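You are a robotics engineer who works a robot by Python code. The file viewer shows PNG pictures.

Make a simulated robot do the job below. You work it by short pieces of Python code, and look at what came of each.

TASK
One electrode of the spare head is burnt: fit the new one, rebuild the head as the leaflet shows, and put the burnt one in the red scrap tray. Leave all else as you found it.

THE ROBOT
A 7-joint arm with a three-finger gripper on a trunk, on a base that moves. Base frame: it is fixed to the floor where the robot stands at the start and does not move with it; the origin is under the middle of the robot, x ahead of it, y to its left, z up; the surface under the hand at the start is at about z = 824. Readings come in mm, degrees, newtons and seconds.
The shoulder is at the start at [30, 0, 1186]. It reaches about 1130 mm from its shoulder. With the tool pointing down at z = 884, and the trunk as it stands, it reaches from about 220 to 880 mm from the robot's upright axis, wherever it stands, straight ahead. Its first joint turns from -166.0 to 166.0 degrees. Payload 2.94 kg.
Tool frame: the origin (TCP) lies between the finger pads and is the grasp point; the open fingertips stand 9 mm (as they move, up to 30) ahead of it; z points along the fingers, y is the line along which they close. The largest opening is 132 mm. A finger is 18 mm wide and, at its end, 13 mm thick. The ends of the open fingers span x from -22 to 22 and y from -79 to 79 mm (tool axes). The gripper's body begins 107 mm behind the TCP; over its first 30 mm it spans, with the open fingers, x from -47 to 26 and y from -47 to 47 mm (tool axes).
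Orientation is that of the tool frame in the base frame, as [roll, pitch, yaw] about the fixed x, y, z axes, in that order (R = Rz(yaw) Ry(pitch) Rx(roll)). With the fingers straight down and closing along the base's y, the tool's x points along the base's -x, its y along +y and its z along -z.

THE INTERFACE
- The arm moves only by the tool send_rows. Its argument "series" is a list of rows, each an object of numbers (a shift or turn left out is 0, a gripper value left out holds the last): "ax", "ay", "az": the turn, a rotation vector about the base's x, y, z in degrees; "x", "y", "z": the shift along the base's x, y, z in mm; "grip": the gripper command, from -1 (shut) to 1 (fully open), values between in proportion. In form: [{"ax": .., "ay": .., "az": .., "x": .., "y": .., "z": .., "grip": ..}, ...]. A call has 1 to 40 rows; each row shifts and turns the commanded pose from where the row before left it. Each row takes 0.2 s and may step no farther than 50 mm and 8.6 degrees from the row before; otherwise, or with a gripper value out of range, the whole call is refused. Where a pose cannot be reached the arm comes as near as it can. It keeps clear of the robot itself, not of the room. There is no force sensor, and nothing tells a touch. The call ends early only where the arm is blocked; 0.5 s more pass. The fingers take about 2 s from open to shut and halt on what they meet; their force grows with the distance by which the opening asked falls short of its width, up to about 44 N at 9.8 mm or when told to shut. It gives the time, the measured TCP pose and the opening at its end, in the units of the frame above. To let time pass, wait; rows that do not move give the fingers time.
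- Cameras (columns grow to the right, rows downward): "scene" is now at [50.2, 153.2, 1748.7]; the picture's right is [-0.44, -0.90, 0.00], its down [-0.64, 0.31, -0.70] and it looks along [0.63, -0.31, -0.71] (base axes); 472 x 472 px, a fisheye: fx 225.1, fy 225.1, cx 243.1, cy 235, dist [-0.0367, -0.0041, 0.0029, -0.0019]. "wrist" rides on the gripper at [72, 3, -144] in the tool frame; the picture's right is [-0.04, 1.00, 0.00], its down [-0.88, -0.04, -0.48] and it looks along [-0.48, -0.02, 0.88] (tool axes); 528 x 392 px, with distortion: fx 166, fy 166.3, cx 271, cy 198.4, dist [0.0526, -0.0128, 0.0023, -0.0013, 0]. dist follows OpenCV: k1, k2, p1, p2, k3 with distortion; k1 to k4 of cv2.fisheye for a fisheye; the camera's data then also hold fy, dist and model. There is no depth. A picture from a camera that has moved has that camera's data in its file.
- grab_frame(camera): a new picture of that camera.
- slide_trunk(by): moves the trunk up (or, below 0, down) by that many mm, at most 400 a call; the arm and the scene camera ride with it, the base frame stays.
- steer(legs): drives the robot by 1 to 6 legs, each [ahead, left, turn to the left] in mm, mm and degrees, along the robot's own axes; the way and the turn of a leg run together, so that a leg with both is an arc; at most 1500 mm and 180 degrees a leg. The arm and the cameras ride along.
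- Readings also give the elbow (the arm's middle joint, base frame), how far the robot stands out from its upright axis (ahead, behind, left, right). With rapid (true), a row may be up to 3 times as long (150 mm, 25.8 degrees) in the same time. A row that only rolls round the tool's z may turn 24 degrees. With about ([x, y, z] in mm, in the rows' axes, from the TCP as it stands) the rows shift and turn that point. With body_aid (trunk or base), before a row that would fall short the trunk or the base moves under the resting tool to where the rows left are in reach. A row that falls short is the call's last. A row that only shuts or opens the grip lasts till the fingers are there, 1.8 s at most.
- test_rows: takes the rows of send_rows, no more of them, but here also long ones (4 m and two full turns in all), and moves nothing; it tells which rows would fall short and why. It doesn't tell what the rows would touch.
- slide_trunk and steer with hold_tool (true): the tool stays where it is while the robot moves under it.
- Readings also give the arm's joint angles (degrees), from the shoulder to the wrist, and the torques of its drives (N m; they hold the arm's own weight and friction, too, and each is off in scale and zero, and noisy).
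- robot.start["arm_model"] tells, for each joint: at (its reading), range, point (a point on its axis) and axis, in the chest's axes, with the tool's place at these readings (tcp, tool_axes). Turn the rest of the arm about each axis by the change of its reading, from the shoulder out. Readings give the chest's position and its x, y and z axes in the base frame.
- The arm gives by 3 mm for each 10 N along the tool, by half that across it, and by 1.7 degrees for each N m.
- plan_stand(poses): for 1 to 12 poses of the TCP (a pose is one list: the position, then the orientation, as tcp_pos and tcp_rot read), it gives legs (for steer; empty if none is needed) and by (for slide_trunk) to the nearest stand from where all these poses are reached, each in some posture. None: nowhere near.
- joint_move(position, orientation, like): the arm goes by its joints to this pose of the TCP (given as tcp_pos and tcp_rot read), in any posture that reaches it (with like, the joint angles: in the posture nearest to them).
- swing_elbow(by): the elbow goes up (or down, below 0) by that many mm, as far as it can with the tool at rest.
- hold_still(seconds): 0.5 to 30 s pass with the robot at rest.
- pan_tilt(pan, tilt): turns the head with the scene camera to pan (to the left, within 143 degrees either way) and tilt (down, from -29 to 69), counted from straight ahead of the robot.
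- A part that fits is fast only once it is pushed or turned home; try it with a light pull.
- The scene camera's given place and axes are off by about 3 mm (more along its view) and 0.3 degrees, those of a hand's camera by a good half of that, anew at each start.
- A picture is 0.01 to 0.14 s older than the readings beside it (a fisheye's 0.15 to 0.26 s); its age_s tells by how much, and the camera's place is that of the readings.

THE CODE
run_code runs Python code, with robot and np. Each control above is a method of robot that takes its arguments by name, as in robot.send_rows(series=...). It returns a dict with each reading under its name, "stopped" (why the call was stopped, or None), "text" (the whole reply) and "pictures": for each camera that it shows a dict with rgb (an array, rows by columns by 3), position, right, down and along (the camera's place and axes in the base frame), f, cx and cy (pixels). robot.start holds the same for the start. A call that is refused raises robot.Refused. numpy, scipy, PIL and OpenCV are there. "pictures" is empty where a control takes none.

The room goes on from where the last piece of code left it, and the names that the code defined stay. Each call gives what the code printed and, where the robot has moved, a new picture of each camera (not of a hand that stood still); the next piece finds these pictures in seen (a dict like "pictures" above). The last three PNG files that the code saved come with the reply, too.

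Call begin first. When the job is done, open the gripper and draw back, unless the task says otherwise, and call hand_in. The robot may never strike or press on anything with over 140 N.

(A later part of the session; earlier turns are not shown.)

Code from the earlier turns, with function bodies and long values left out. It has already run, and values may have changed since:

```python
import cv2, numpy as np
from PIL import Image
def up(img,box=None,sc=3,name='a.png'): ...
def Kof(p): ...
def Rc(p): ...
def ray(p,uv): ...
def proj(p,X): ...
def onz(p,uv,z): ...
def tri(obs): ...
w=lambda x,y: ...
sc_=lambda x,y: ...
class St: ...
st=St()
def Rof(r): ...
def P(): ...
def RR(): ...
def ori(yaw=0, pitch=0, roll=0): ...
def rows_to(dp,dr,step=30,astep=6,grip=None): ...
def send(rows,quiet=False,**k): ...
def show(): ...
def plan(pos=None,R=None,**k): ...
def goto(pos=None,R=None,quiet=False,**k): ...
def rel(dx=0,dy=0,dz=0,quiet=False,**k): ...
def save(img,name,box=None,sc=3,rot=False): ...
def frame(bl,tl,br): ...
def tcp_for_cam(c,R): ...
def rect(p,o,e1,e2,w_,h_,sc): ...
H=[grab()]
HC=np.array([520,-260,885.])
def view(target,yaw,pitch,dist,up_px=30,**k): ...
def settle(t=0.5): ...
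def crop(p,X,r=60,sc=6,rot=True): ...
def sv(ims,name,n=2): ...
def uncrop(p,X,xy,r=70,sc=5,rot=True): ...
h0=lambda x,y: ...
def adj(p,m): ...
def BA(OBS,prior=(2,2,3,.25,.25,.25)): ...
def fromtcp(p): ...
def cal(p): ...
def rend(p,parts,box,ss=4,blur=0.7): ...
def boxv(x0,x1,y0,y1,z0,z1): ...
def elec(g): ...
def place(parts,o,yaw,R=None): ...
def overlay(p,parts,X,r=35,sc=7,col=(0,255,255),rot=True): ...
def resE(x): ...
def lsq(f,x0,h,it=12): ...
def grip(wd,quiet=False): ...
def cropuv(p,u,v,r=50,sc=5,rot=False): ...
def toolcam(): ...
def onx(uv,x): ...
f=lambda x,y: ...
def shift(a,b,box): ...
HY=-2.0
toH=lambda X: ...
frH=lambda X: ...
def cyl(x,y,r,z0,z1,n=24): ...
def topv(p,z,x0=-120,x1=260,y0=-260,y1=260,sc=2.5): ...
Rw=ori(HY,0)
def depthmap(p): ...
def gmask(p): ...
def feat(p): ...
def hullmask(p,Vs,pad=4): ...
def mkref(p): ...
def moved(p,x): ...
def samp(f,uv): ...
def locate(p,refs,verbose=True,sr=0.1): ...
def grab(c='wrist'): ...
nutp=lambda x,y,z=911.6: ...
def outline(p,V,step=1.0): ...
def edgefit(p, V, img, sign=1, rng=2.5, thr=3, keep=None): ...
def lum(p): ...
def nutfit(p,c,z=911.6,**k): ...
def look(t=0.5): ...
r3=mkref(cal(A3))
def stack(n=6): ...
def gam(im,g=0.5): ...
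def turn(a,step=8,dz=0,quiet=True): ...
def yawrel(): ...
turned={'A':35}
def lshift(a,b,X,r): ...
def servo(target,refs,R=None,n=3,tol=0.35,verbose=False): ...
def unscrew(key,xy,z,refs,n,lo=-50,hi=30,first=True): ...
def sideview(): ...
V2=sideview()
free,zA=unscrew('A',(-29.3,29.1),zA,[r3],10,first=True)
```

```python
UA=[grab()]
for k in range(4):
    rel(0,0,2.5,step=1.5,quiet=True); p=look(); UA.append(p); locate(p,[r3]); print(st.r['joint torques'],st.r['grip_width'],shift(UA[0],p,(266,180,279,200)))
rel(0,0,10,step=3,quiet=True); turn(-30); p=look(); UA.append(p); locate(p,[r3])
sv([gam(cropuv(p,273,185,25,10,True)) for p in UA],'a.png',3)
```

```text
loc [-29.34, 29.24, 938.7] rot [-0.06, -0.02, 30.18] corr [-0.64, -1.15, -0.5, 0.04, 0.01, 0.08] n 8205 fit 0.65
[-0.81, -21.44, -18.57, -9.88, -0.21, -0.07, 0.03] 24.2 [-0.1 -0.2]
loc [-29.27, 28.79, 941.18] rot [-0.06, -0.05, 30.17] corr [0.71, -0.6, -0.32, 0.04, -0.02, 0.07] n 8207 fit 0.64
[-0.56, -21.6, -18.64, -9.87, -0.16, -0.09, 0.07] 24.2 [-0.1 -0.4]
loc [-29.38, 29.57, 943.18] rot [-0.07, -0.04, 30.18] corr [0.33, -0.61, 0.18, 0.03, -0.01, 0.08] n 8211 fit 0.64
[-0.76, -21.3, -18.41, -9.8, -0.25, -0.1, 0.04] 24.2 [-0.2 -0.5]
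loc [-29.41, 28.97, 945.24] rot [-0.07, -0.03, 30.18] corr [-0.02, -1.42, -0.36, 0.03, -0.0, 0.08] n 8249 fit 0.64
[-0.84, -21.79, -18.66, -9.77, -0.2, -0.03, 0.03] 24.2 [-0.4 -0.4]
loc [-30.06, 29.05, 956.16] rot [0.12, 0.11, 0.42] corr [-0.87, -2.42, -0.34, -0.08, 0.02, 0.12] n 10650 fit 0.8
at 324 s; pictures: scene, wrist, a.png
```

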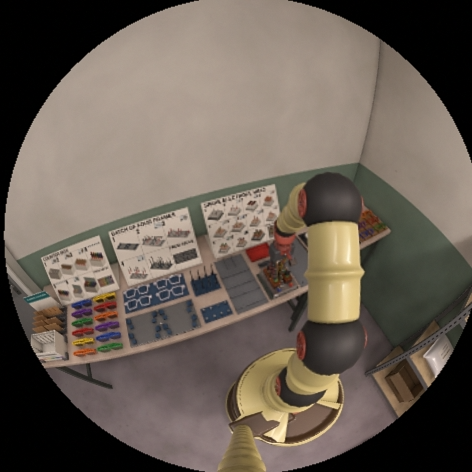

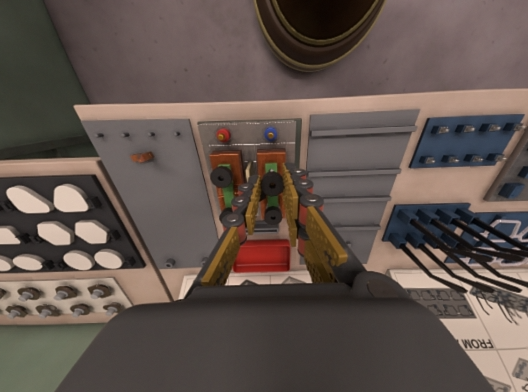

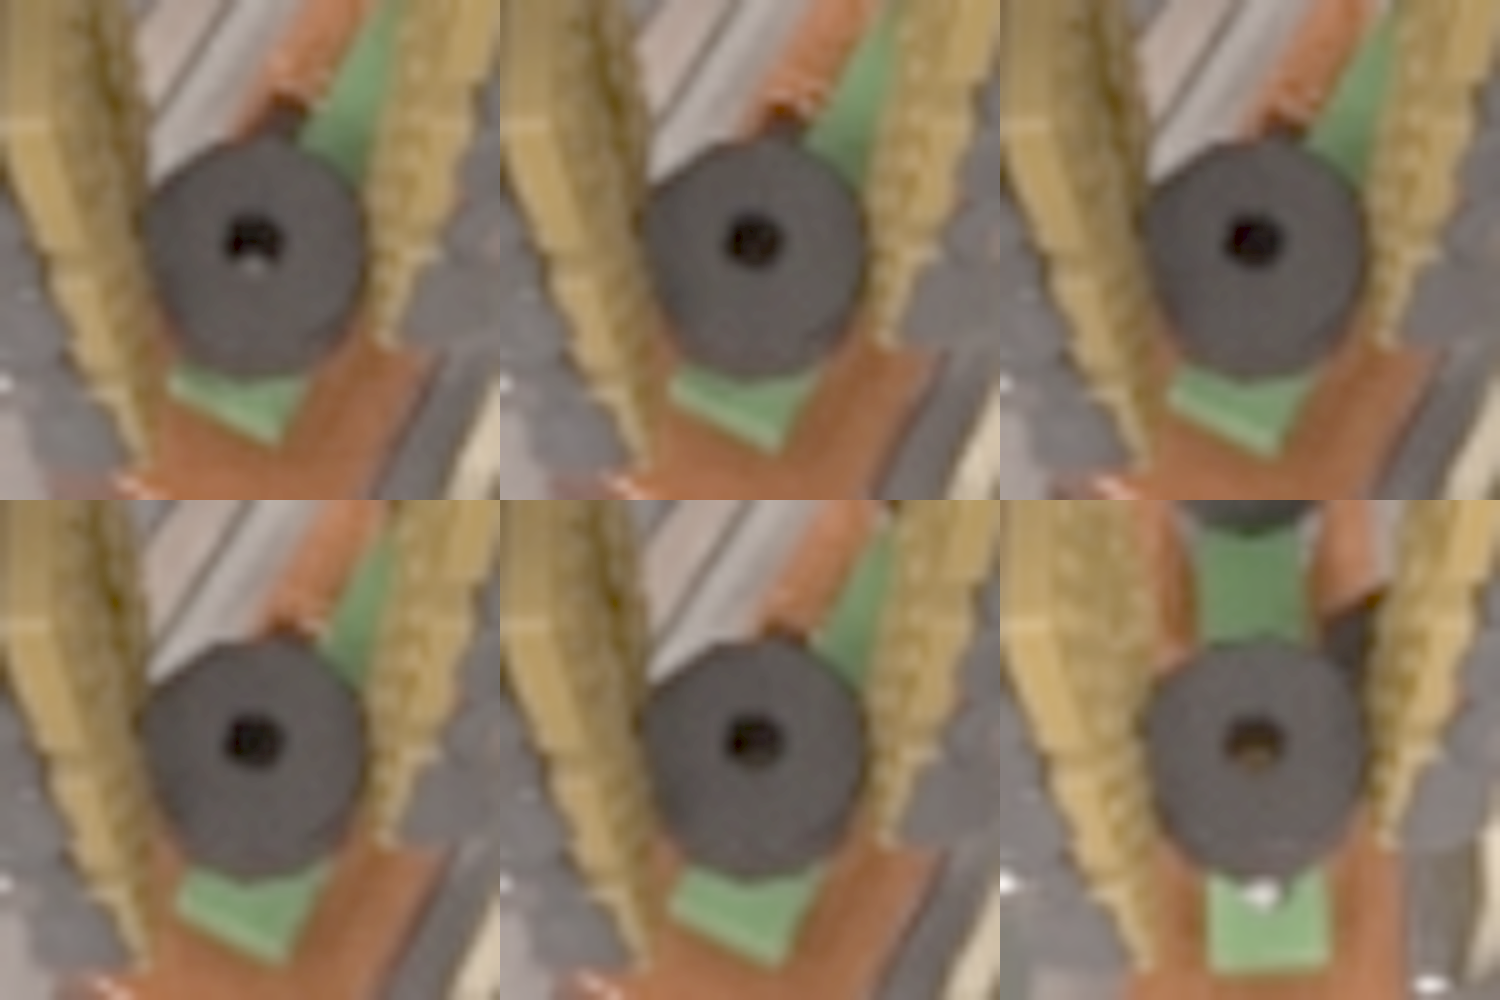

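```python
HOLD_A=UA[-1]
rel(0,0,25,step=10,quiet=True); goto(frH([40,-150,981]),Rw,quiet=True); goto(frH([40,-150,872]),Rw,step=20); 
def feel(n,dz=-1.0,refs=None,stop=None,quiet=False):
    p=look(); tq0=np.array(st.r['joint torques']); ref=refs or [mkref(cal(p))]; zs=[locate(p,ref,False)['tcp'][2]]; out=[p]
    for k in range(n):
        rel(0,0,dz,quiet=True); p=look(); l=locate(p,ref,False); zs.append(l['tcp'][2]); d=np.array(st.r['joint torques'])-tq0; out.append(p)
        lag=(zs[-1]-zs[0])-dz*(k+1)
        if not quiet: print(k,np.round(toH(l['tcp']),2).tolist(),'lag',round(lag,2),'dtq',d,'w',st.r['grip_width'])
        if stop and abs(lag)>stop: break
    return out
o=feel(12,-1.0,stop=1.3)
sv([gam(cropuv(p,273,185,25,10,True)) for p in (o[0],o[-1])],'a.png',2)
```

```text
t 328.6 pos [553.0, -411.5, 871.1] rot [-179.8, 0.3, 177.8] w 24.2 q [38.3, 36.2, 28.4, 73.5, 0.0, 41.3, -36.2] tq [-1.04, -29.89, -21.17, -11.02, -0.12, -0.14, 0.0]
0 [40.59, -148.85, 870.05] lag 0.06 dtq [ 0.   0.7  0.  -0.4 -0.1  0.1 -0. ] w 24.2
1 [40.39, -148.58, 868.83] lag -0.17 dtq [-0.  -0.   0.1 -0.2  0.   0.1 -0. ] w 24.2
2 [40.54, -149.11, 867.84] lag -0.16 dtq [-0.1  0.5 -0.1 -0.4 -0.   0.1 -0. ] w 24.2
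3 [40.55, -149.12, 867.8] lag 0.8 dtq [-0.   0.3 -0.2 -0.4 -0.   0.1 -0.1] w 24.2
4 [41.06, -148.71, 866.74] lag 0.74 dtq [ 0.   0.4 -0.2 -0.4 -0.   0.1 -0. ] w 24.2
5 [40.78, -148.38, 865.49] lag 0.49 dtq [ 0.1  0.4 -0.1 -0.5 -0.   0.1 -0.1] w 24.2
6 [40.88, -148.92, 864.48] lag 0.49 dtq [ 0.1  0.3  0.1 -0.4 -0.   0.1  0. ] w 24.2
7 [40.08, -149.02, 863.41] lag 0.42 dtq [ 0.   0.3  0.  -0.2  0.   0.1 -0. ] w 24.2
8 [40.61, -148.65, 862.4] lag 0.4 dtq [ 0.1  0.1  0.  -0.2 -0.   0.1 -0.1] w 24.2
9 [40.78, -149.0, 862.33] lag 1.33 dtq [ 0.4  1.9  0.8 -0.4 -0.1 -0.1 -0. ] w 24.2
at 339 s; pictures: scene, wrist, a.png
```

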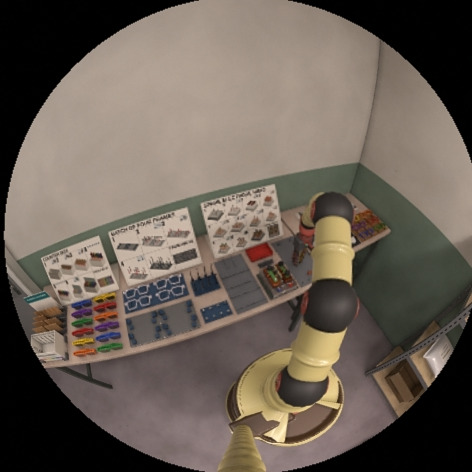

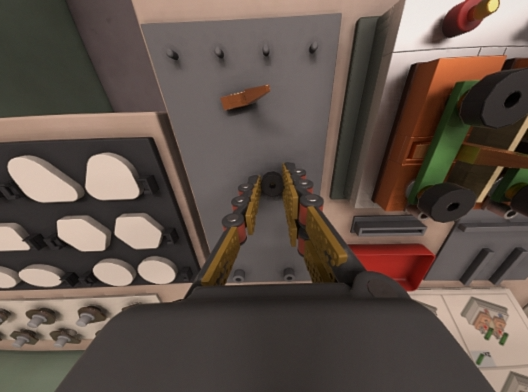

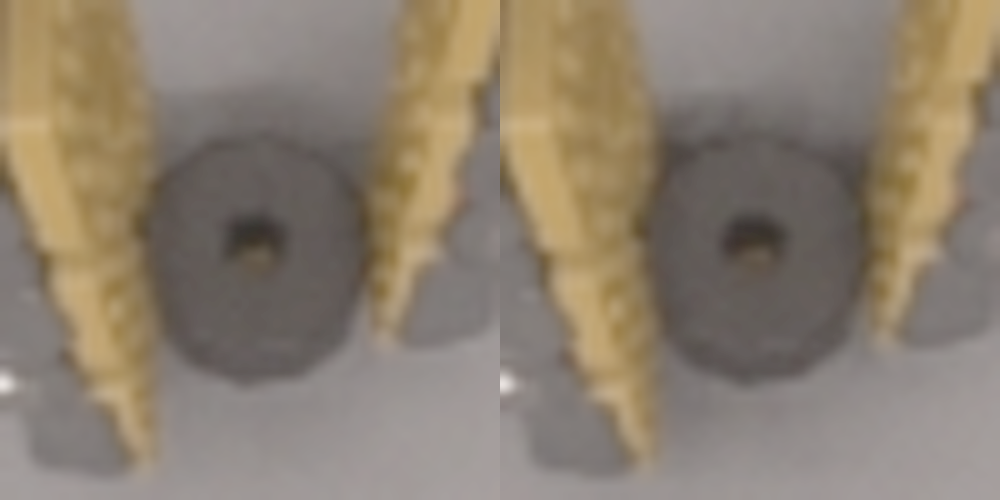

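```python
rel(0,0,-0.6); rel(0,0,1.0); PA=look(); show()
def gripslow(w0,w1,n=5):
    send([dict(grip=float(w/66-1)) for w in np.linspace(w0,w1,n+1)[1:]],quiet=True); settle()
gripslow(21,29,2); grip(38); PA2=look(); refPA=mkref(cal(PA)); locate(PA2,[refPA]); print(toH(PA['tcp']))
rel(0,0,30,step=10,quiet=True); PA3=look(); rel(0,0,90,quiet=True)
sv([gam(cropuv(p,273,185,35,7,True)) for p in (PA,PA2,PA3)],'a.png',3)
goto(frH([30,31,980]),Rw,quiet=True); B0=look()
save(B0,'b.png',box=(200,100,340,240),sc=7,rot=True)
```

```text
t 339.0 pos [553.8, -413.3, 863.0] rot [-179.9, 0.2, 177.8] w 24.2 q [38.4, 37.2, 28.5, 72.9, 0.1, 40.9, -36.3] tq [-0.63, -28.86, -20.37, -10.85, -0.3, -0.31, 0.03]
t 339.3 pos [553.8, -413.3, 863.0] rot [-179.9, 0.2, 177.8] w 24.2 q [38.4, 37.2, 28.5, 72.9, 0.1, 40.9, -36.3] tq [-0.57, -29.04, -20.25, -10.62, -0.29, -0.31, 0.03]
t 339.8 pos [553.8, -413.3, 863.0] rot [-179.9, 0.2, 177.8] w 24.2 q [38.4, 37.2, 28.5, 72.9, 0.1, 40.9, -36.3] tq [-0.65, -29.18, -20.26, -10.71, -0.29, -0.35, 0.03]
t 342.4 pos [554.0, -413.3, 862.8] rot [-179.9, 0.3, 177.8] w 37.6 q [38.4, 37.0, 28.7, 73.2, 0.3, 40.5, -36.5] tq [-0.96, -30.65, -21.12, -10.83, -0.2, -0.11, 0.04]
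loc [41.3, -149.92, 862.75] rot [-0.11, -0.41, -0.18] corr [0.0, 0.03, -0.15, -0.0, -0.11, 0.02] n 26759 fit 0.9
[  41.1 -150.   863. ]
at 348 s; pictures: scene, wrist, a.png, b.png
```

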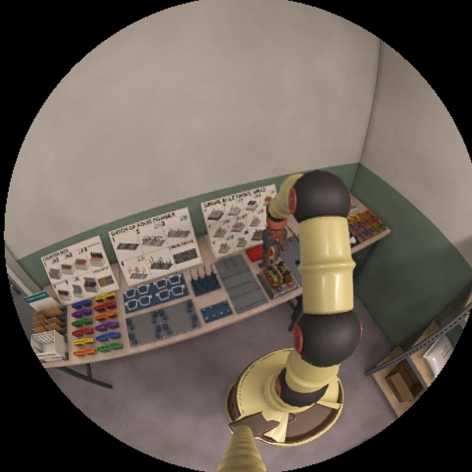

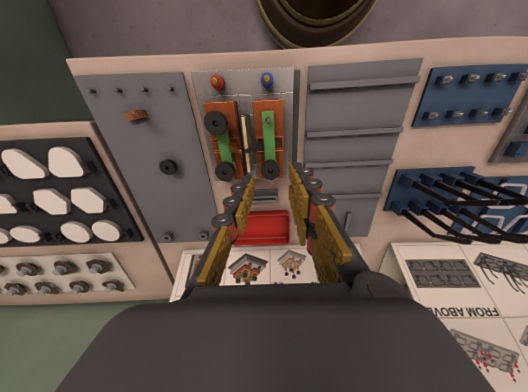

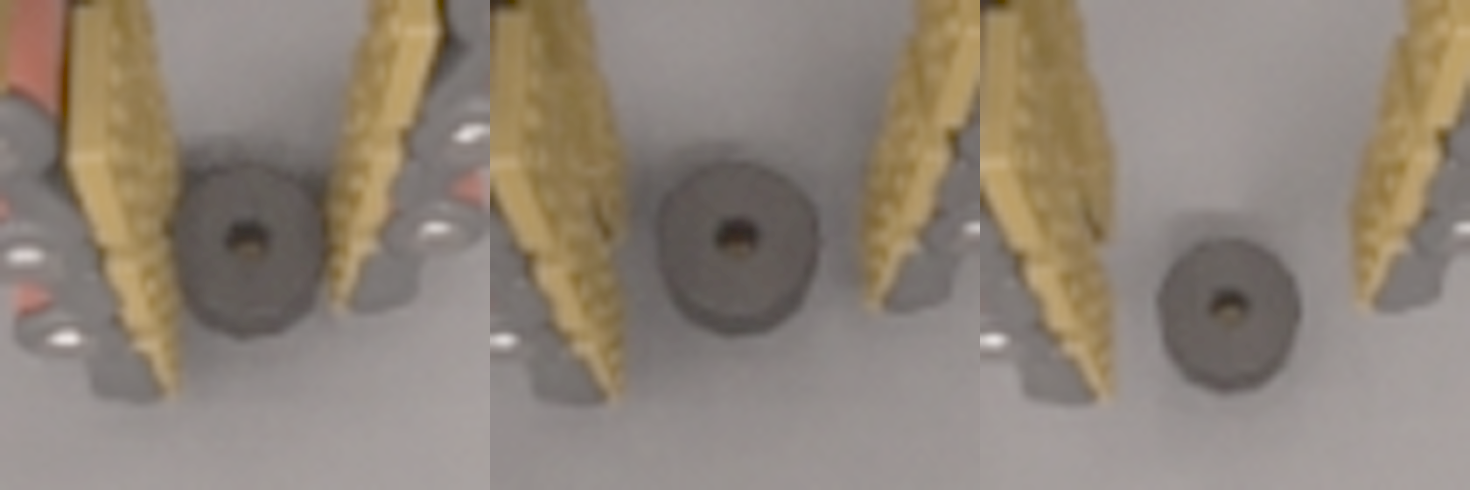

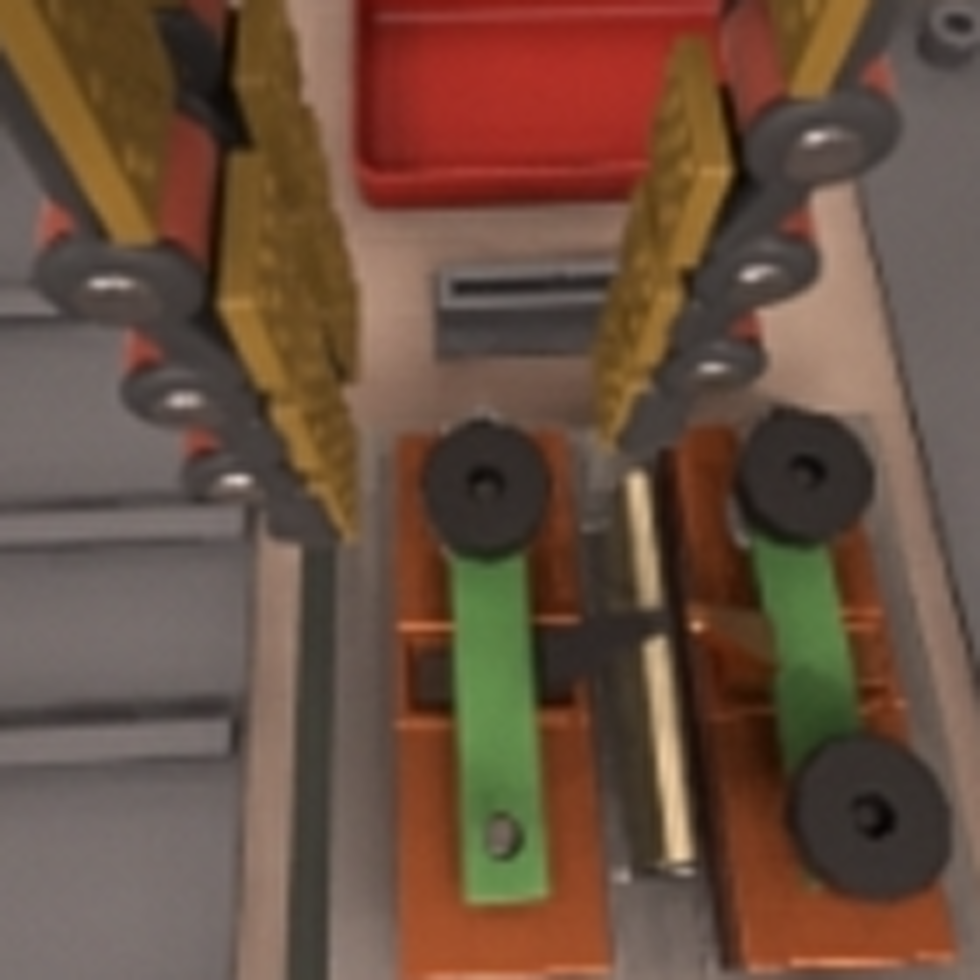

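```python
goto(frH([30,31,947]),Rw,step=12,quiet=True)
def centre_nut(c,ztop,zt,off=(0.3,0.1),n=3,**k):
    for i in range(n):
        p=look(); X,gr,q=nutfit(cal(p),c,ztop,**k); e=np.r_[X[:2]-P()[:2]-off,zt-P()[2]]; c=X
        print('nut',np.round(toH(X),1),'err',np.round(e,2).tolist(),round(gr,2),round(q,2))
        if np.abs(e[:2]).max()<0.45 and abs(e[2])<0.9: break
        send(rows_to(e*[.8,.8,1],np.degrees((Rw*RR().inv()).as_rotvec())*.5,step=6),quiet=True)
    return p
centre_nut(frH([30,31,0]),911.6,947,n=1); grip(34,True); B1=centre_nut(frH([30,31,0]),911.6,929.3,n=4)
grip(21); B2=look(); show()
rB=mkref(cal(B2)); lb=locate(B2,[r3]); rB=mkref(lb); locate(B1,[rB])
sv([gam(cropuv(p,273,185,35,7,True)) for p in (B1,B2)],'a.png',2)
```

```text
nut [ 30.8  30.9 911.6] err [0.02, -0.11, 1.5] -0.27 0.74
nut [ 31.7  30.6 911.6] err [0.72, 0.62, -18.2] -0.25 0.78
nut [ 31.3  31.8 911.6] err [0.54, 0.54, -0.6] -0.17 0.7
nut [ 30.1  29.6 911.6] err [-0.25, 0.08, 0.5] -0.21 0.65
t 356.6 pos [549.2, -233.1, 929.0] rot [-179.8, 0.4, 178.2] w 24.5 q [24.2, 19.3, 33.0, 89.8, 0.0, 37.3, -22.3] tq [-2.47, -23.66, -18.08, -8.93, 0.14, 0.18, 0.06]
t 357.1 pos [549.2, -233.1, 929.0] rot [-179.8, 0.4, 178.2] w 24.5 q [24.2, 19.3, 33.0, 89.8, 0.0, 37.3, -22.3] tq [-2.39, -23.25, -18.31, -9.23, 0.36, 0.39, 0.0]
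loc [30.62, 28.65, 928.97] rot [-0.19, -0.37, 0.11] corr [0.36, -1.33, -0.03, 0.02, 0.02, -0.09] n 10712 fit 0.62
loc [30.47, 29.24, 928.59] rot [0.1, 0.06, 0.11] corr [0.43, -0.23, -0.21, -0.11, -0.03, -0.09] n 18881 fit 0.89
at 357 s; pictures: scene, wrist, a.png
```

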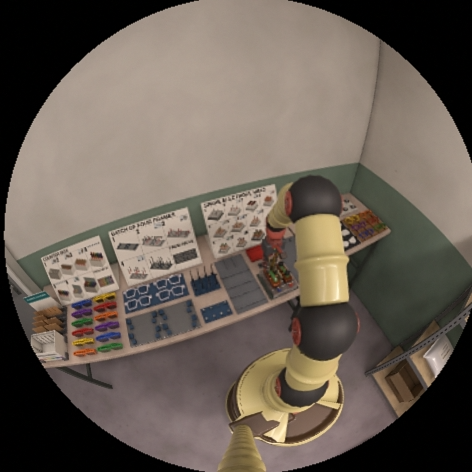

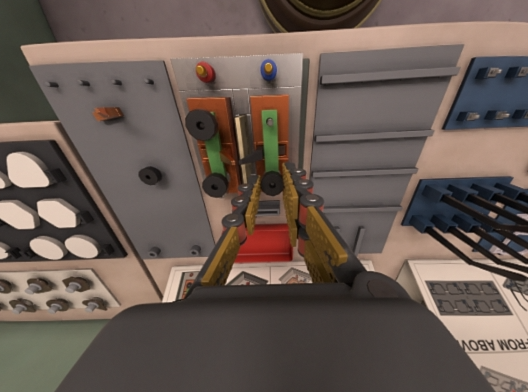

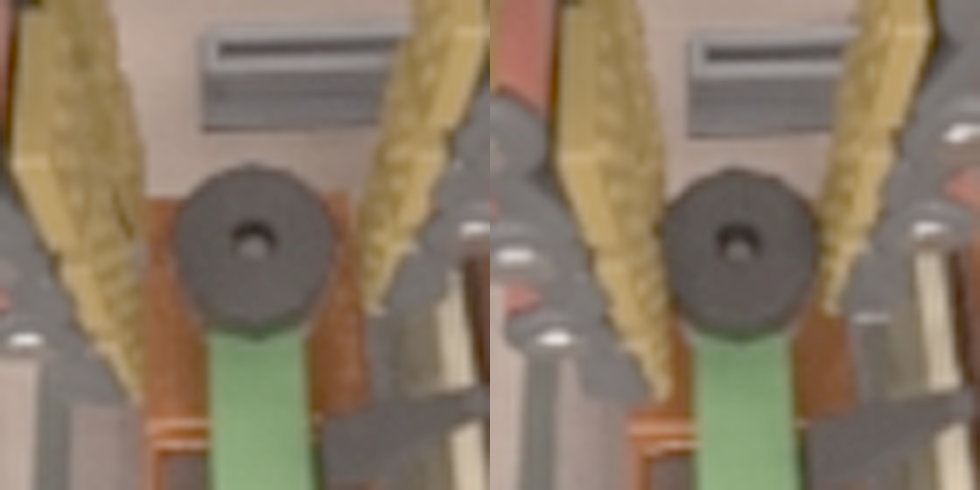

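```python
rel(0,-0.5,0,quiet=True)
for k in range(10):
    turn(1.5); print(k,round(yawrel(),2),st.r['joint torques'][6],st.r['joint angles'][6],st.r['grip_width'])
turn(35,dz=.3); turned['B']=50; show(); grip(33,True); turn(-80,step=16)
free,zB=unscrew('B',(30.5,28.9),929.5,[rB],8,lo=-30,hi=50,first=False)
```

```text
0 1.0 0.03 -23.0 24.5
1 2.7 -0.05 -24.5 24.5
2 4.0 -0.03 -25.7 24.5
3 5.3 0.0 -26.8 24.5
4 7.0 -0.02 -28.5 24.5
5 8.3 -0.03 -29.7 24.5
6 10.1 -0.05 -31.9 24.5
7 11.3 -0.02 -33.1 24.5
8 13.1 0.0 -34.7 24.5
9 14.4 0.01 -35.9 24.5
t 363.3 pos [549.8, -232.6, 928.6] rot [-179.8, 0.1, -132.2] w 24.1 q [24.2, 19.3, 33.0, 89.8, 0.2, 37.4, -72.2] tq [-0.05, -24.59, -19.7, -10.27, -0.43, 0.14, -0.05]
130 open [30.4, 29.4, 929.0] z 929.09 929.3 w 24.6 [-2.96, -26.38, -20.34, -10.24, 0.23, 0.17, -0.01]
210 open [30.5, 29.8, 929.6] z 929.54 929.4 w 24.3 [-0.51, -26.17, -20.27, -9.94, -0.21, 0.44, 0.05]
290 open [30.7, 28.5, 930.3] z 929.18 929.47 w 24.0 [-0.9, -26.62, -22.0, -12.3, -0.55, -0.31, 0.25]
370 open [30.1, 29.5, 930.0] z 930.65 931.03 w 24.1 [0.3, -25.09, -20.64, -11.08, -0.32, -0.43, -0.17]
450 open [31.1, 28.7, 930.5] z 930.77 931.28 w 24.5 [0.14, -26.52, -21.4, -11.48, -0.25, -0.25, 0.04]
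530 open [30.5, 28.3, 931.7] z 931.08 931.1 w 24.2 [0.15, -26.62, -21.2, -11.3, -0.45, -0.31, 0.08]
610 open [30.6, 28.1, 931.7] z 931.17 931.28 w 24.2 [0.04, -25.65, -19.86, -9.48, -0.42, 0.62, -0.02]
690 open [30.2, 28.5, 931.0] z 931.04 931.3 w 24.0 [-0.02, -25.96, -19.95, -10.14, -0.39, 0.33, 0.05]
at 430 s; pictures: scene, wrist
```

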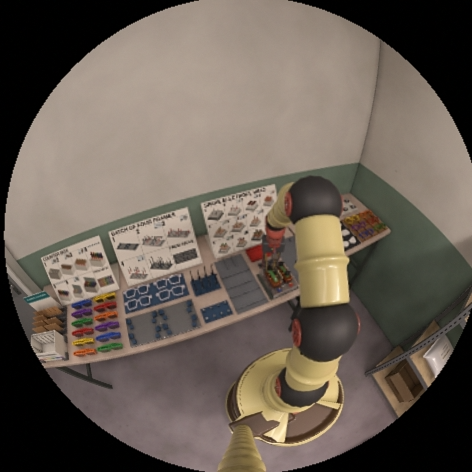

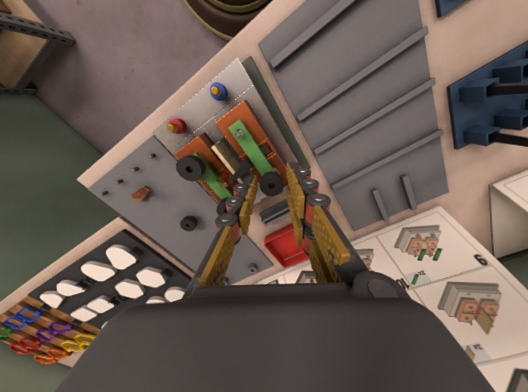

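```python
free,zB=unscrew('B',(30.5,28.9),zB+.2,[rB],13,lo=-30,hi=50,first=False)
```

```text
770 open [29.8, 29.3, 932.1] z 931.6 931.82 w 24.5 [-0.39, -24.46, -20.57, -11.67, -0.37, -0.28, 0.01]
850 open [31.5, 29.1, 932.2] z 931.43 931.39 w 24.4 [-2.43, -25.68, -19.91, -9.48, 0.13, 0.45, -0.06]
930 open [30.2, 28.8, 931.7] z 931.68 931.81 w 24.3 [-2.14, -24.29, -18.94, -9.43, 0.04, 0.6, -0.01]
1010 open [30.2, 29.0, 932.5] z 931.8 931.88 w 24.4 [0.07, -25.64, -19.88, -9.63, -0.36, 0.71, 0.0]
1090 open [30.4, 29.0, 932.0] z 932.24 932.23 w 24.4 [-0.06, -25.83, -21.92, -12.19, -0.23, -0.22, -0.04]
1170 open [31.1, 29.4, 933.0] z 932.44 932.64 w 24.3 [-0.05, -24.42, -19.28, -9.65, -0.31, 0.29, 0.01]
1250 open [29.9, 29.1, 933.0] z 933.21 932.88 w 24.3 [-2.67, -23.94, -18.75, -8.85, 0.13, 0.51, 0.02]
1330 open [30.6, 29.7, 933.5] z 932.68 932.8 w 24.5 [-0.21, -24.8, -20.57, -11.31, -0.39, -0.27, 0.07]
1410 open [30.3, 27.1, 933.2] z 933.65 933.7 w 24.5 [0.23, -25.71, -20.51, -10.96, -0.3, -0.59, -0.13]
1490 open [30.3, 28.3, 933.9] z 933.15 935.9 w 24.1 [-0.77, -25.17, -20.16, -10.36, -0.36, -0.26, 0.09]
FREE
at 505 s; pictures: scene, wrist
```

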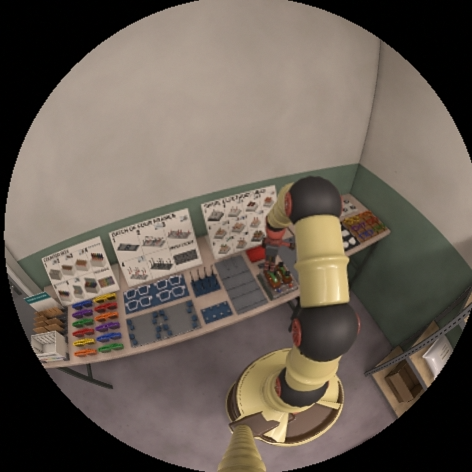

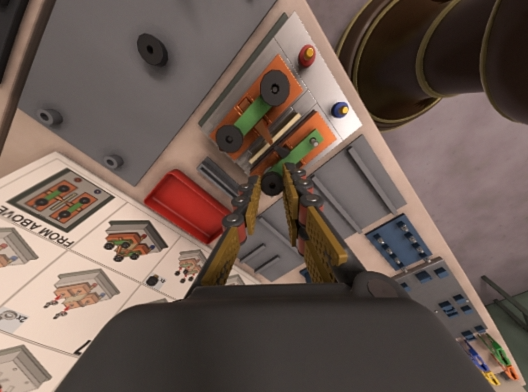

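```python
rel(0,0,2.5,step=1.5,quiet=True); turn(-50); UB=[look()]; locate(UB[0],[rB]); print(st.r['joint torques'])
for k in range(3):
    rel(0,0,3,step=1.5,quiet=True); p=look(); UB.append(p); locate(p,[rB]); print(st.r['joint torques'],st.r['grip_width'])
rel(0,0,10,step=3,quiet=True); p=look(); UB.append(p); locate(p,[rB]); HOLD_B=p
rel(0,0,25,step=10,quiet=True); goto(frH([115,-150,981]),Rw,quiet=True); goto(frH([115,-150,868]),Rw,step=20)
def feel(n,dz=-1.0,refs=None,lim=1.3,quiet=False):
    p=look(); tq0=np.array(st.r['joint torques']); ref=refs or [mkref(cal(p))]; zs=[locate(p,ref,False)['tcp'][2]]; out=[p]
    for k in range(n):
        rel(0,0,dz,quiet=True); p=look(); l=locate(p,ref,False); zs.append(l['tcp'][2]); d=np.array(st.r['joint torques'])-tq0; out.append(p)
        lag=(zs[-1]-zs[0])-dz*(k+1)
        if not quiet: print(k,np.round(toH(l['tcp']),2).tolist(),'lag',round(lag,2),'dtq',d,'w',st.r['grip_width'])
        if d[1]*-np.sign(dz)>lim and abs(lag)>.6 or abs(lag)>2.5: print('contact'); break
    return out
o=feel(10,-1.0)
sv([gam(cropuv(p,273,185,25,10,True)) for p in UB+[o[-1]]],'a.png',3)
```

```text
loc [30.36, 28.55, 938.35] rot [-0.14, 0.18, -0.04] corr [-0.3, -0.62, 1.15, -0.04, -0.02, -0.04] n 19394 fit 0.85
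[-0.99, -24.42, -19.74, -10.6, -0.24, -0.04, -0.04]
loc [30.2, 28.98, 941.14] rot [-0.15, 0.17, -0.01] corr [0.85, -1.79, -0.66, -0.05, -0.03, -0.02] n 19304 fit 0.84
[-0.8, -24.6, -19.93, -10.38, -0.22, -0.07, 0.04] 24.1
loc [30.96, 28.93, 943.85] rot [-0.14, 0.18, -0.01] corr [-0.49, -0.67, 0.05, -0.05, -0.02, -0.01] n 19371 fit 0.83
[-0.84, -24.69, -19.75, -10.43, -0.18, -0.08, 0.02] 24.1
loc [30.67, 28.99, 946.94] rot [-0.14, 0.19, -0.01] corr [-0.57, -1.09, 0.14, -0.05, -0.02, -0.01] n 19357 fit 0.82
[-0.9, -24.12, -19.96, -10.72, -0.21, -0.13, 0.07] 24.1
loc [30.84, 29.11, 957.26] rot [-0.15, 0.18, -0.01] corr [-0.31, -1.98, -0.34, -0.05, -0.02, -0.01] n 19292 fit 0.79
t 519.0 pos [626.2, -417.5, 868.0] rot [179.8, 0.2, 177.9] w 24.1 q [35.1, 45.7, 24.9, 60.9, 0.6, 48.2, -33.5] tq [-1.03, -32.88, -22.53, -12.24, -0.21, 0.0, 0.07]
0 [113.61, -151.48, 867.38] lag 0.78 dtq [-0.2  0.3 -0.1 -0.3 -0.  -0.  -0. ] w 24.1
1 [113.27, -150.71, 866.33] lag 0.73 dtq [ 0.   0.6 -0.3 -0.4 -0.   0.1  0. ] w 24.1
2 [114.1, -150.76, 866.0] lag 1.41 dtq [-0.2  0.5 -0.2 -0.5 -0.   0.  -0. ] w 24.1
3 [114.26, -151.35, 864.69] lag 1.1 dtq [-0.1  1.1 -0.3 -0.6 -0.   0.1 -0. ] w 24.1
4 [114.15, -150.94, 863.2] lag 0.61 dtq [ 0.1  0.5 -0.3 -0.2 -0.  -0.  -0. ] w 24.1
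5 [114.2, -150.92, 863.37] lag 1.78 dtq [-0.1  0.7 -0.3 -0.2 -0.   0.1  0. ] w 24.1
6 [113.65, -151.04, 863.07] lag 2.47 dtq [ 0.3  2.3  0.9  0.8 -0.1  0.1 -0. ] w 24.1
contact
at 527 s; pictures: scene, wrist, a.png
```

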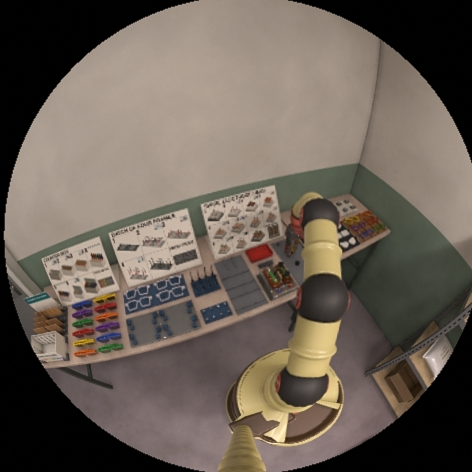

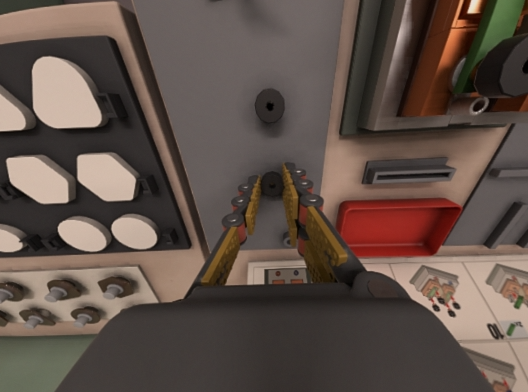

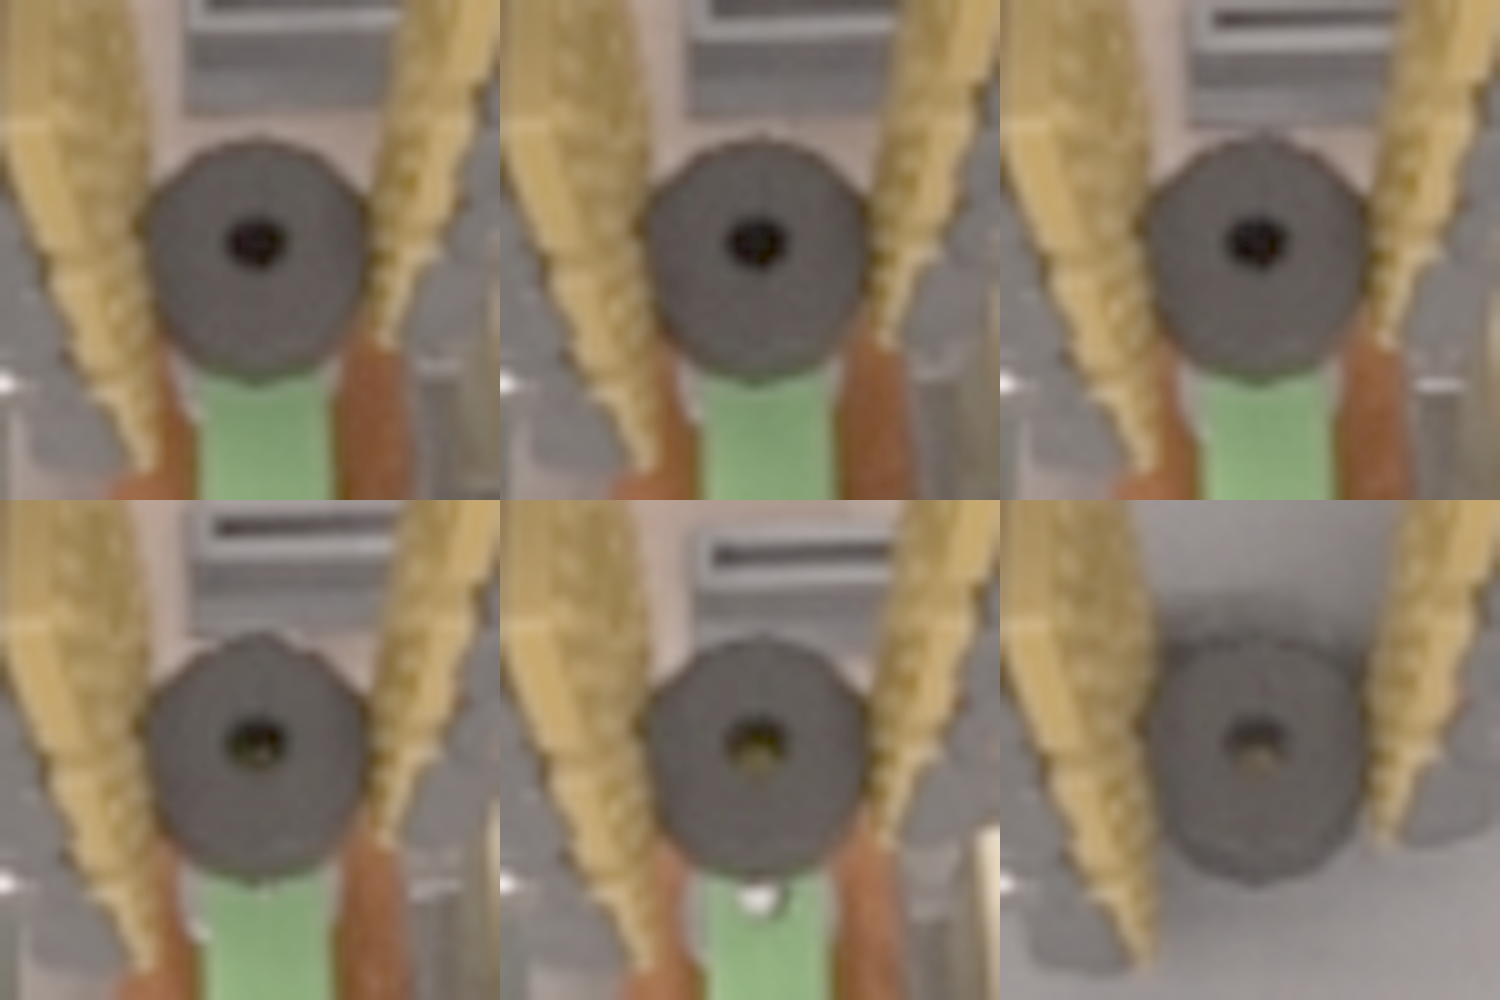

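```python
rel(0,0,0.4,quiet=True); PB=look(); show(); gripslow(21,29,2); grip(38,True); PB2=look(); refPB=mkref(cal(PB)); locate(PB2,[refPB]); print(toH(PB['tcp']))
rel(0,0,30,step=10,quiet=True); PB3=look(); rel(0,0,90,quiet=True)
goto(frH([60,31,975]),Rw,quiet=True); S_=[look()]
goto(frH([0,31,965]),Rw,quiet=True); S_.append(look())
V3=sideview()
t,R=view(frH([0,31,890]),-90+HY,5,225,40); goto(t,R); V4=look()
sv([gam(crop(cal(p),frH([0,31,890]),45,8),.7) for p in S_+[V3,V4]],'a.png',2)
sv([gam(cropuv(p,273,185,35,7,True)) for p in (PB,PB2,PB3)],'b.png',3)
```

```text
t 528.2 pos [627.4, -417.1, 862.9] rot [179.6, 0.3, 178.1] w 24.1 q [35.1, 46.1, 25.0, 60.7, 0.6, 47.9, -33.5] tq [-0.5, -31.86, -20.86, -10.88, -0.31, 0.09, 0.03]
loc [114.87, -151.17, 861.83] rot [0.5, -0.15, 0.1] corr [-0.72, -0.78, 0.03, 0.2, -0.14, 0.1] n 6657 fit 0.91
[ 114.8 -151.2  862.9]
t 543.2 pos [519.1, -207.8, 966.9] rot [-179.8, 42.0, 90.1] w 85.5 q [3.3, -4.2, 69.2, 77.8, -58.1, 52.0, 130.3] tq [-0.5, -19.07, -20.39, -9.99, -1.24, 0.78, 0.05]
t 546.0 pos [517.8, -238.6, 964.2] rot [180.0, 5.0, 87.7] w 85.5 q [23.8, 2.3, 53.4, 81.2, -7.1, 41.3, 73.7] tq [-1.19, -20.83, -20.83, -11.47, -0.41, -0.22, 0.08]
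at 547 s; pictures: scene, wrist, a.png, b.png
```

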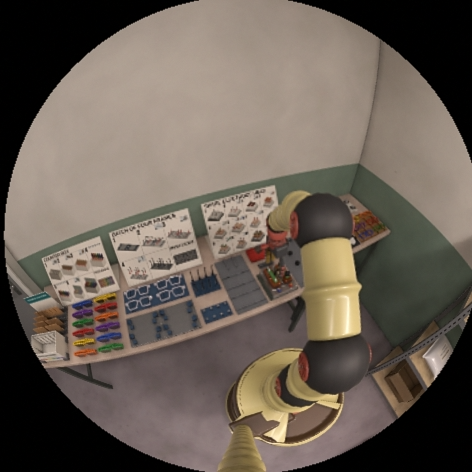

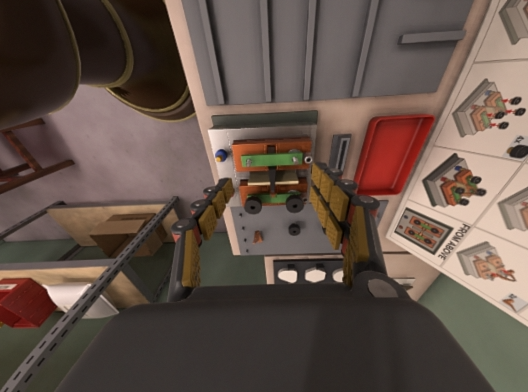

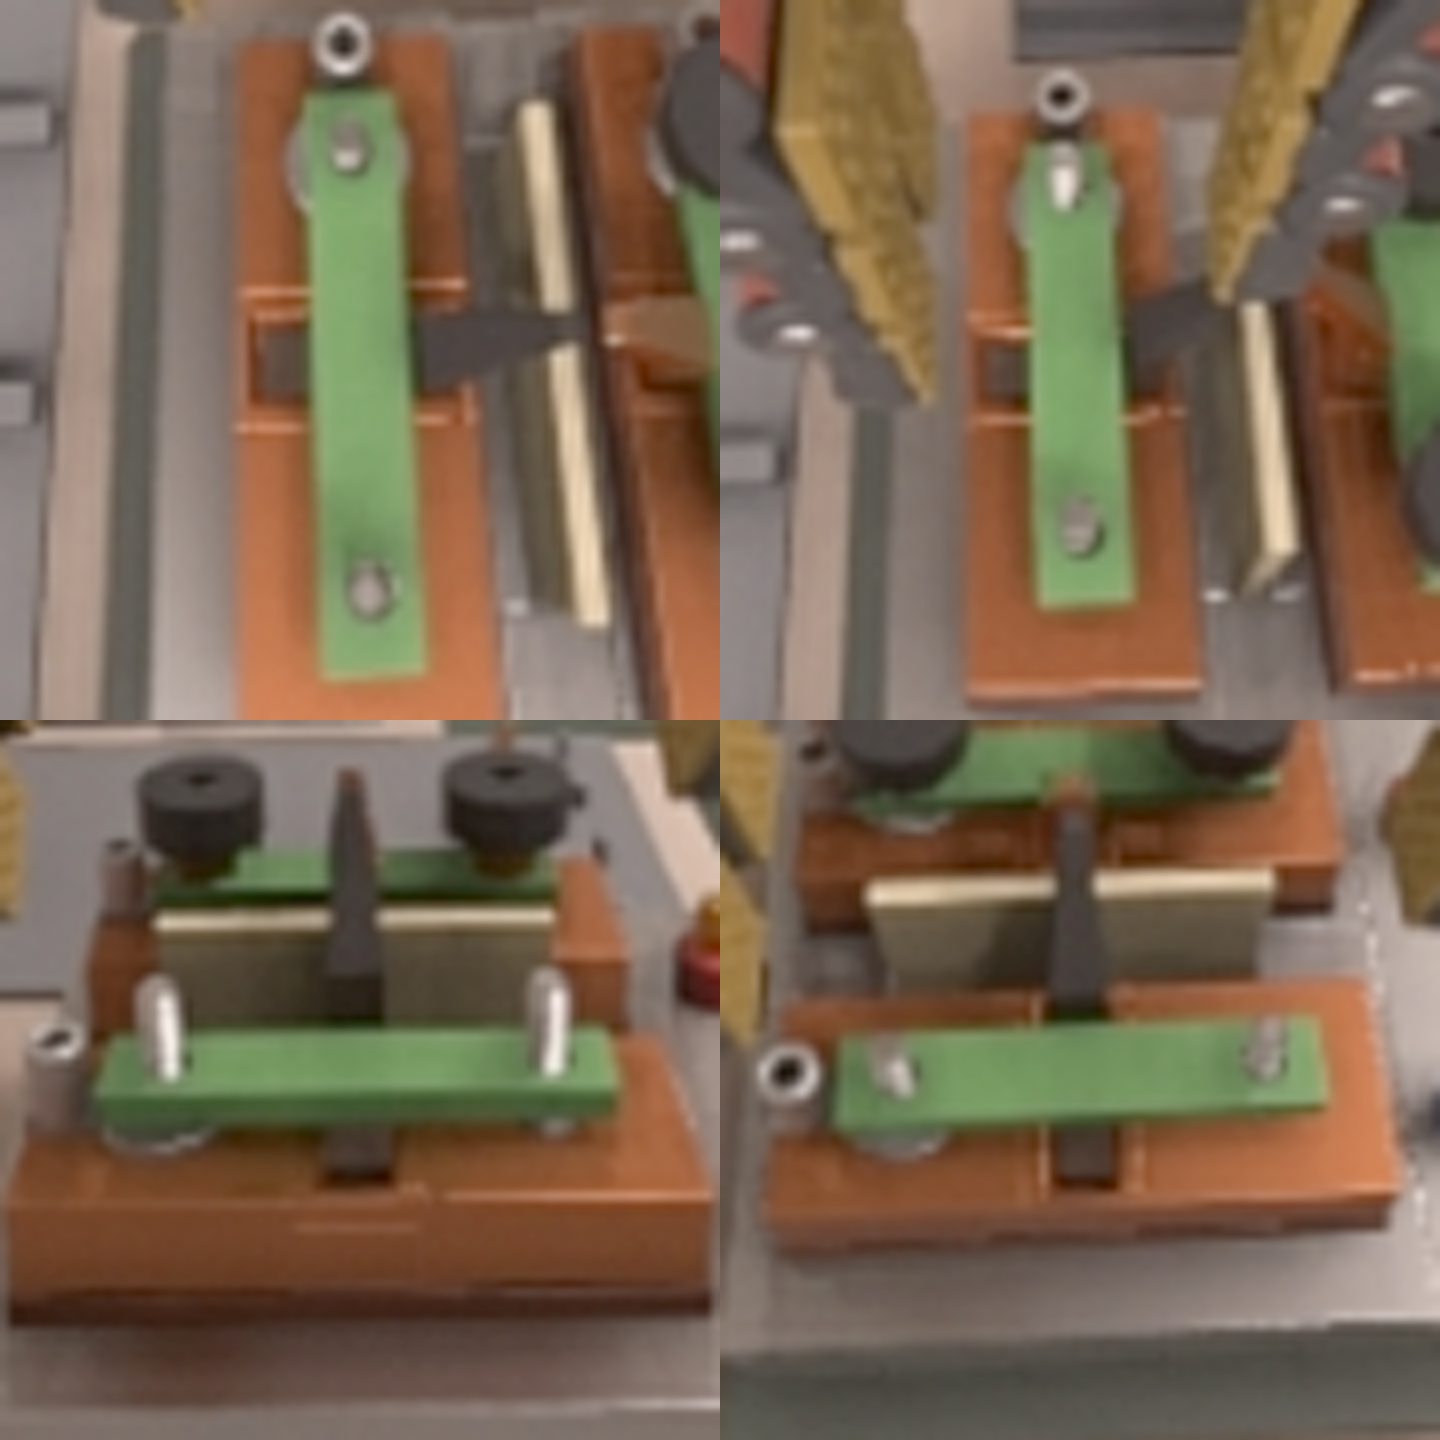

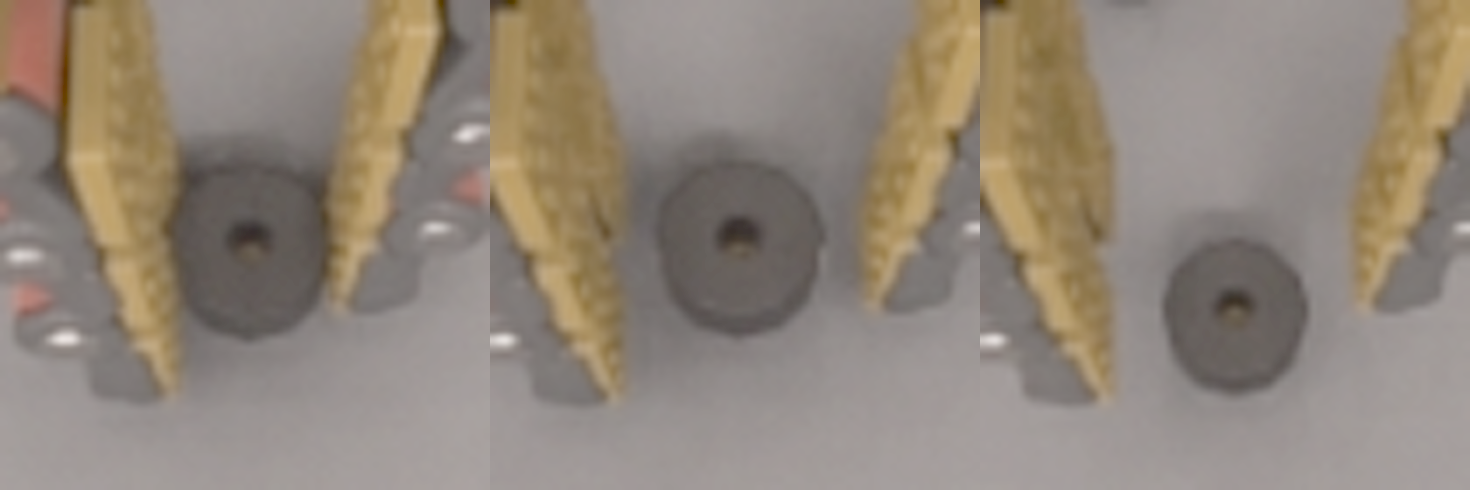

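```python
goto(frH([120,110,985]),Rw,quiet=True); grip(23,True)
goto(frH([215,150,900]),Rw,quiet=True); Q1=look()
goto(frH([150,150,900]),Rw,quiet=True); Q2=look()
Image.fromarray(np.hstack([topv(cal(p),832,x0=90,x1=250,y0=70,y1=230,sc=4) for p in (Q1,Q2)])).save('b.png')
goto(frH([150,150,975]),Rw,quiet=True); goto(frH([-28.5,31,965]),Rw,quiet=True)
l=servo([-29,29.2,942],[r3],Rw,verbose=True); C0=grab()
sv([gam(cropuv(C0,273,185,45,9,True),.7)],'a.png',1)
```

```text
servo [-2.32, -0.77, -22.08] [0.06, -0.19, 0.14] 0.76
servo [-0.44, -0.28, -0.19] [0.04, -0.18, 0.13] 0.83
servo [0.33, 0.21, -0.19] [-0.27, 0.42, -0.38] 0.84
at 564 s; pictures: scene, wrist, b.png, a.png
```

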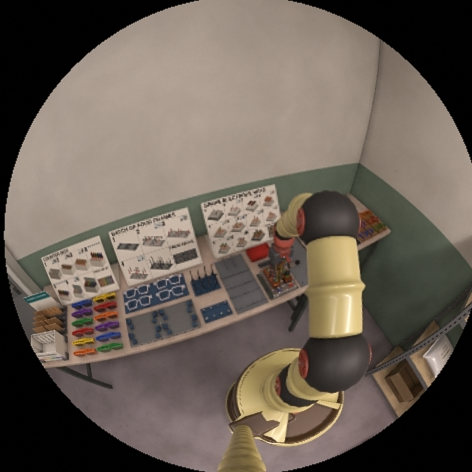

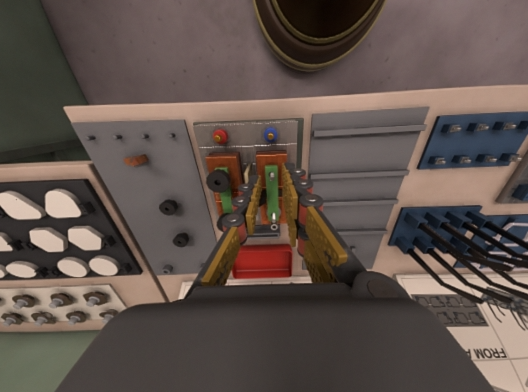

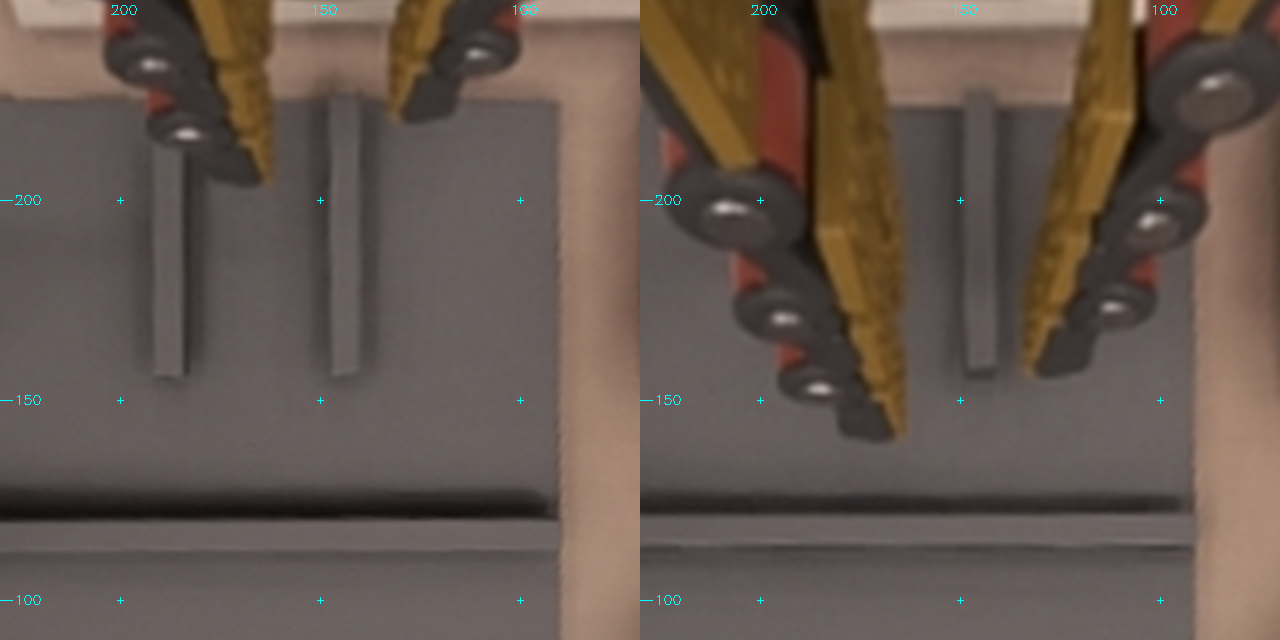

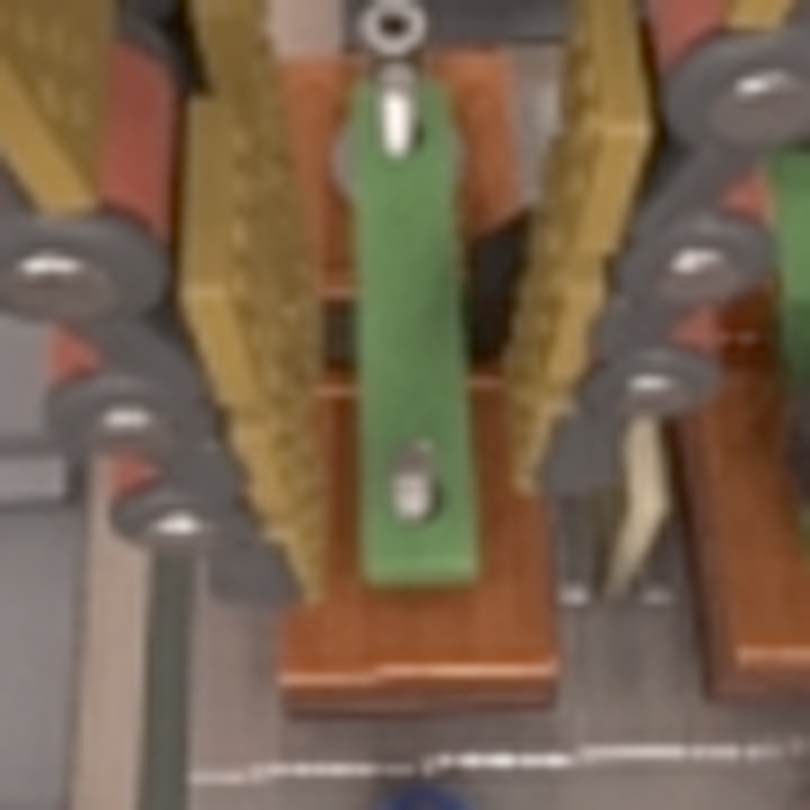

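```python
l=servo([-29,29.2,926],[r3],Rw,n=2,verbose=True); l=servo([-29,29.2,915],[r3],Rw,n=2,verbose=True)
o=feel(9,-1.0,refs=[r3])
sv([gam(cropuv(o[-1],273,185,45,9,True),.7)],'a.png',1)
```

```text
servo [0.13, 0.44, -15.59] [-0.07, -0.29, 0.13] 0.83
servo [0.03, 0.22, -0.09] [0.11, 0.12, 0.12] 0.9
servo [0.05, 0.18, -11.12] [0.11, 0.12, 0.11] 0.9
servo [-0.38, -0.37, -0.26] [0.13, 0.11, 0.11] 0.86
0 [-29.14, 28.64, 913.99] lag 0.27 dtq [-0.1 -0.4  0.2  0.4  0.  -0.   0. ] w 23.3
1 [-29.41, 29.44, 912.55] lag -0.17 dtq [-0.  -0.2 -0.1  0.3 -0.   0.   0. ] w 23.3
2 [-29.29, 29.17, 911.81] lag 0.1 dtq [ 0.  -0.4  0.   0.2  0.  -0.   0. ] w 23.3
3 [-29.15, 28.86, 911.06] lag 0.34 dtq [-0.2 -0.4  0.1  0.3  0.  -0.   0. ] w 23.3
4 [-29.02, 29.24, 910.99] lag 1.28 dtq [-1.   1.5  0.6  0.1  0.2 -0.4  0. ] w 23.3
contact
at 574 s; pictures: scene, wrist, a.png
```

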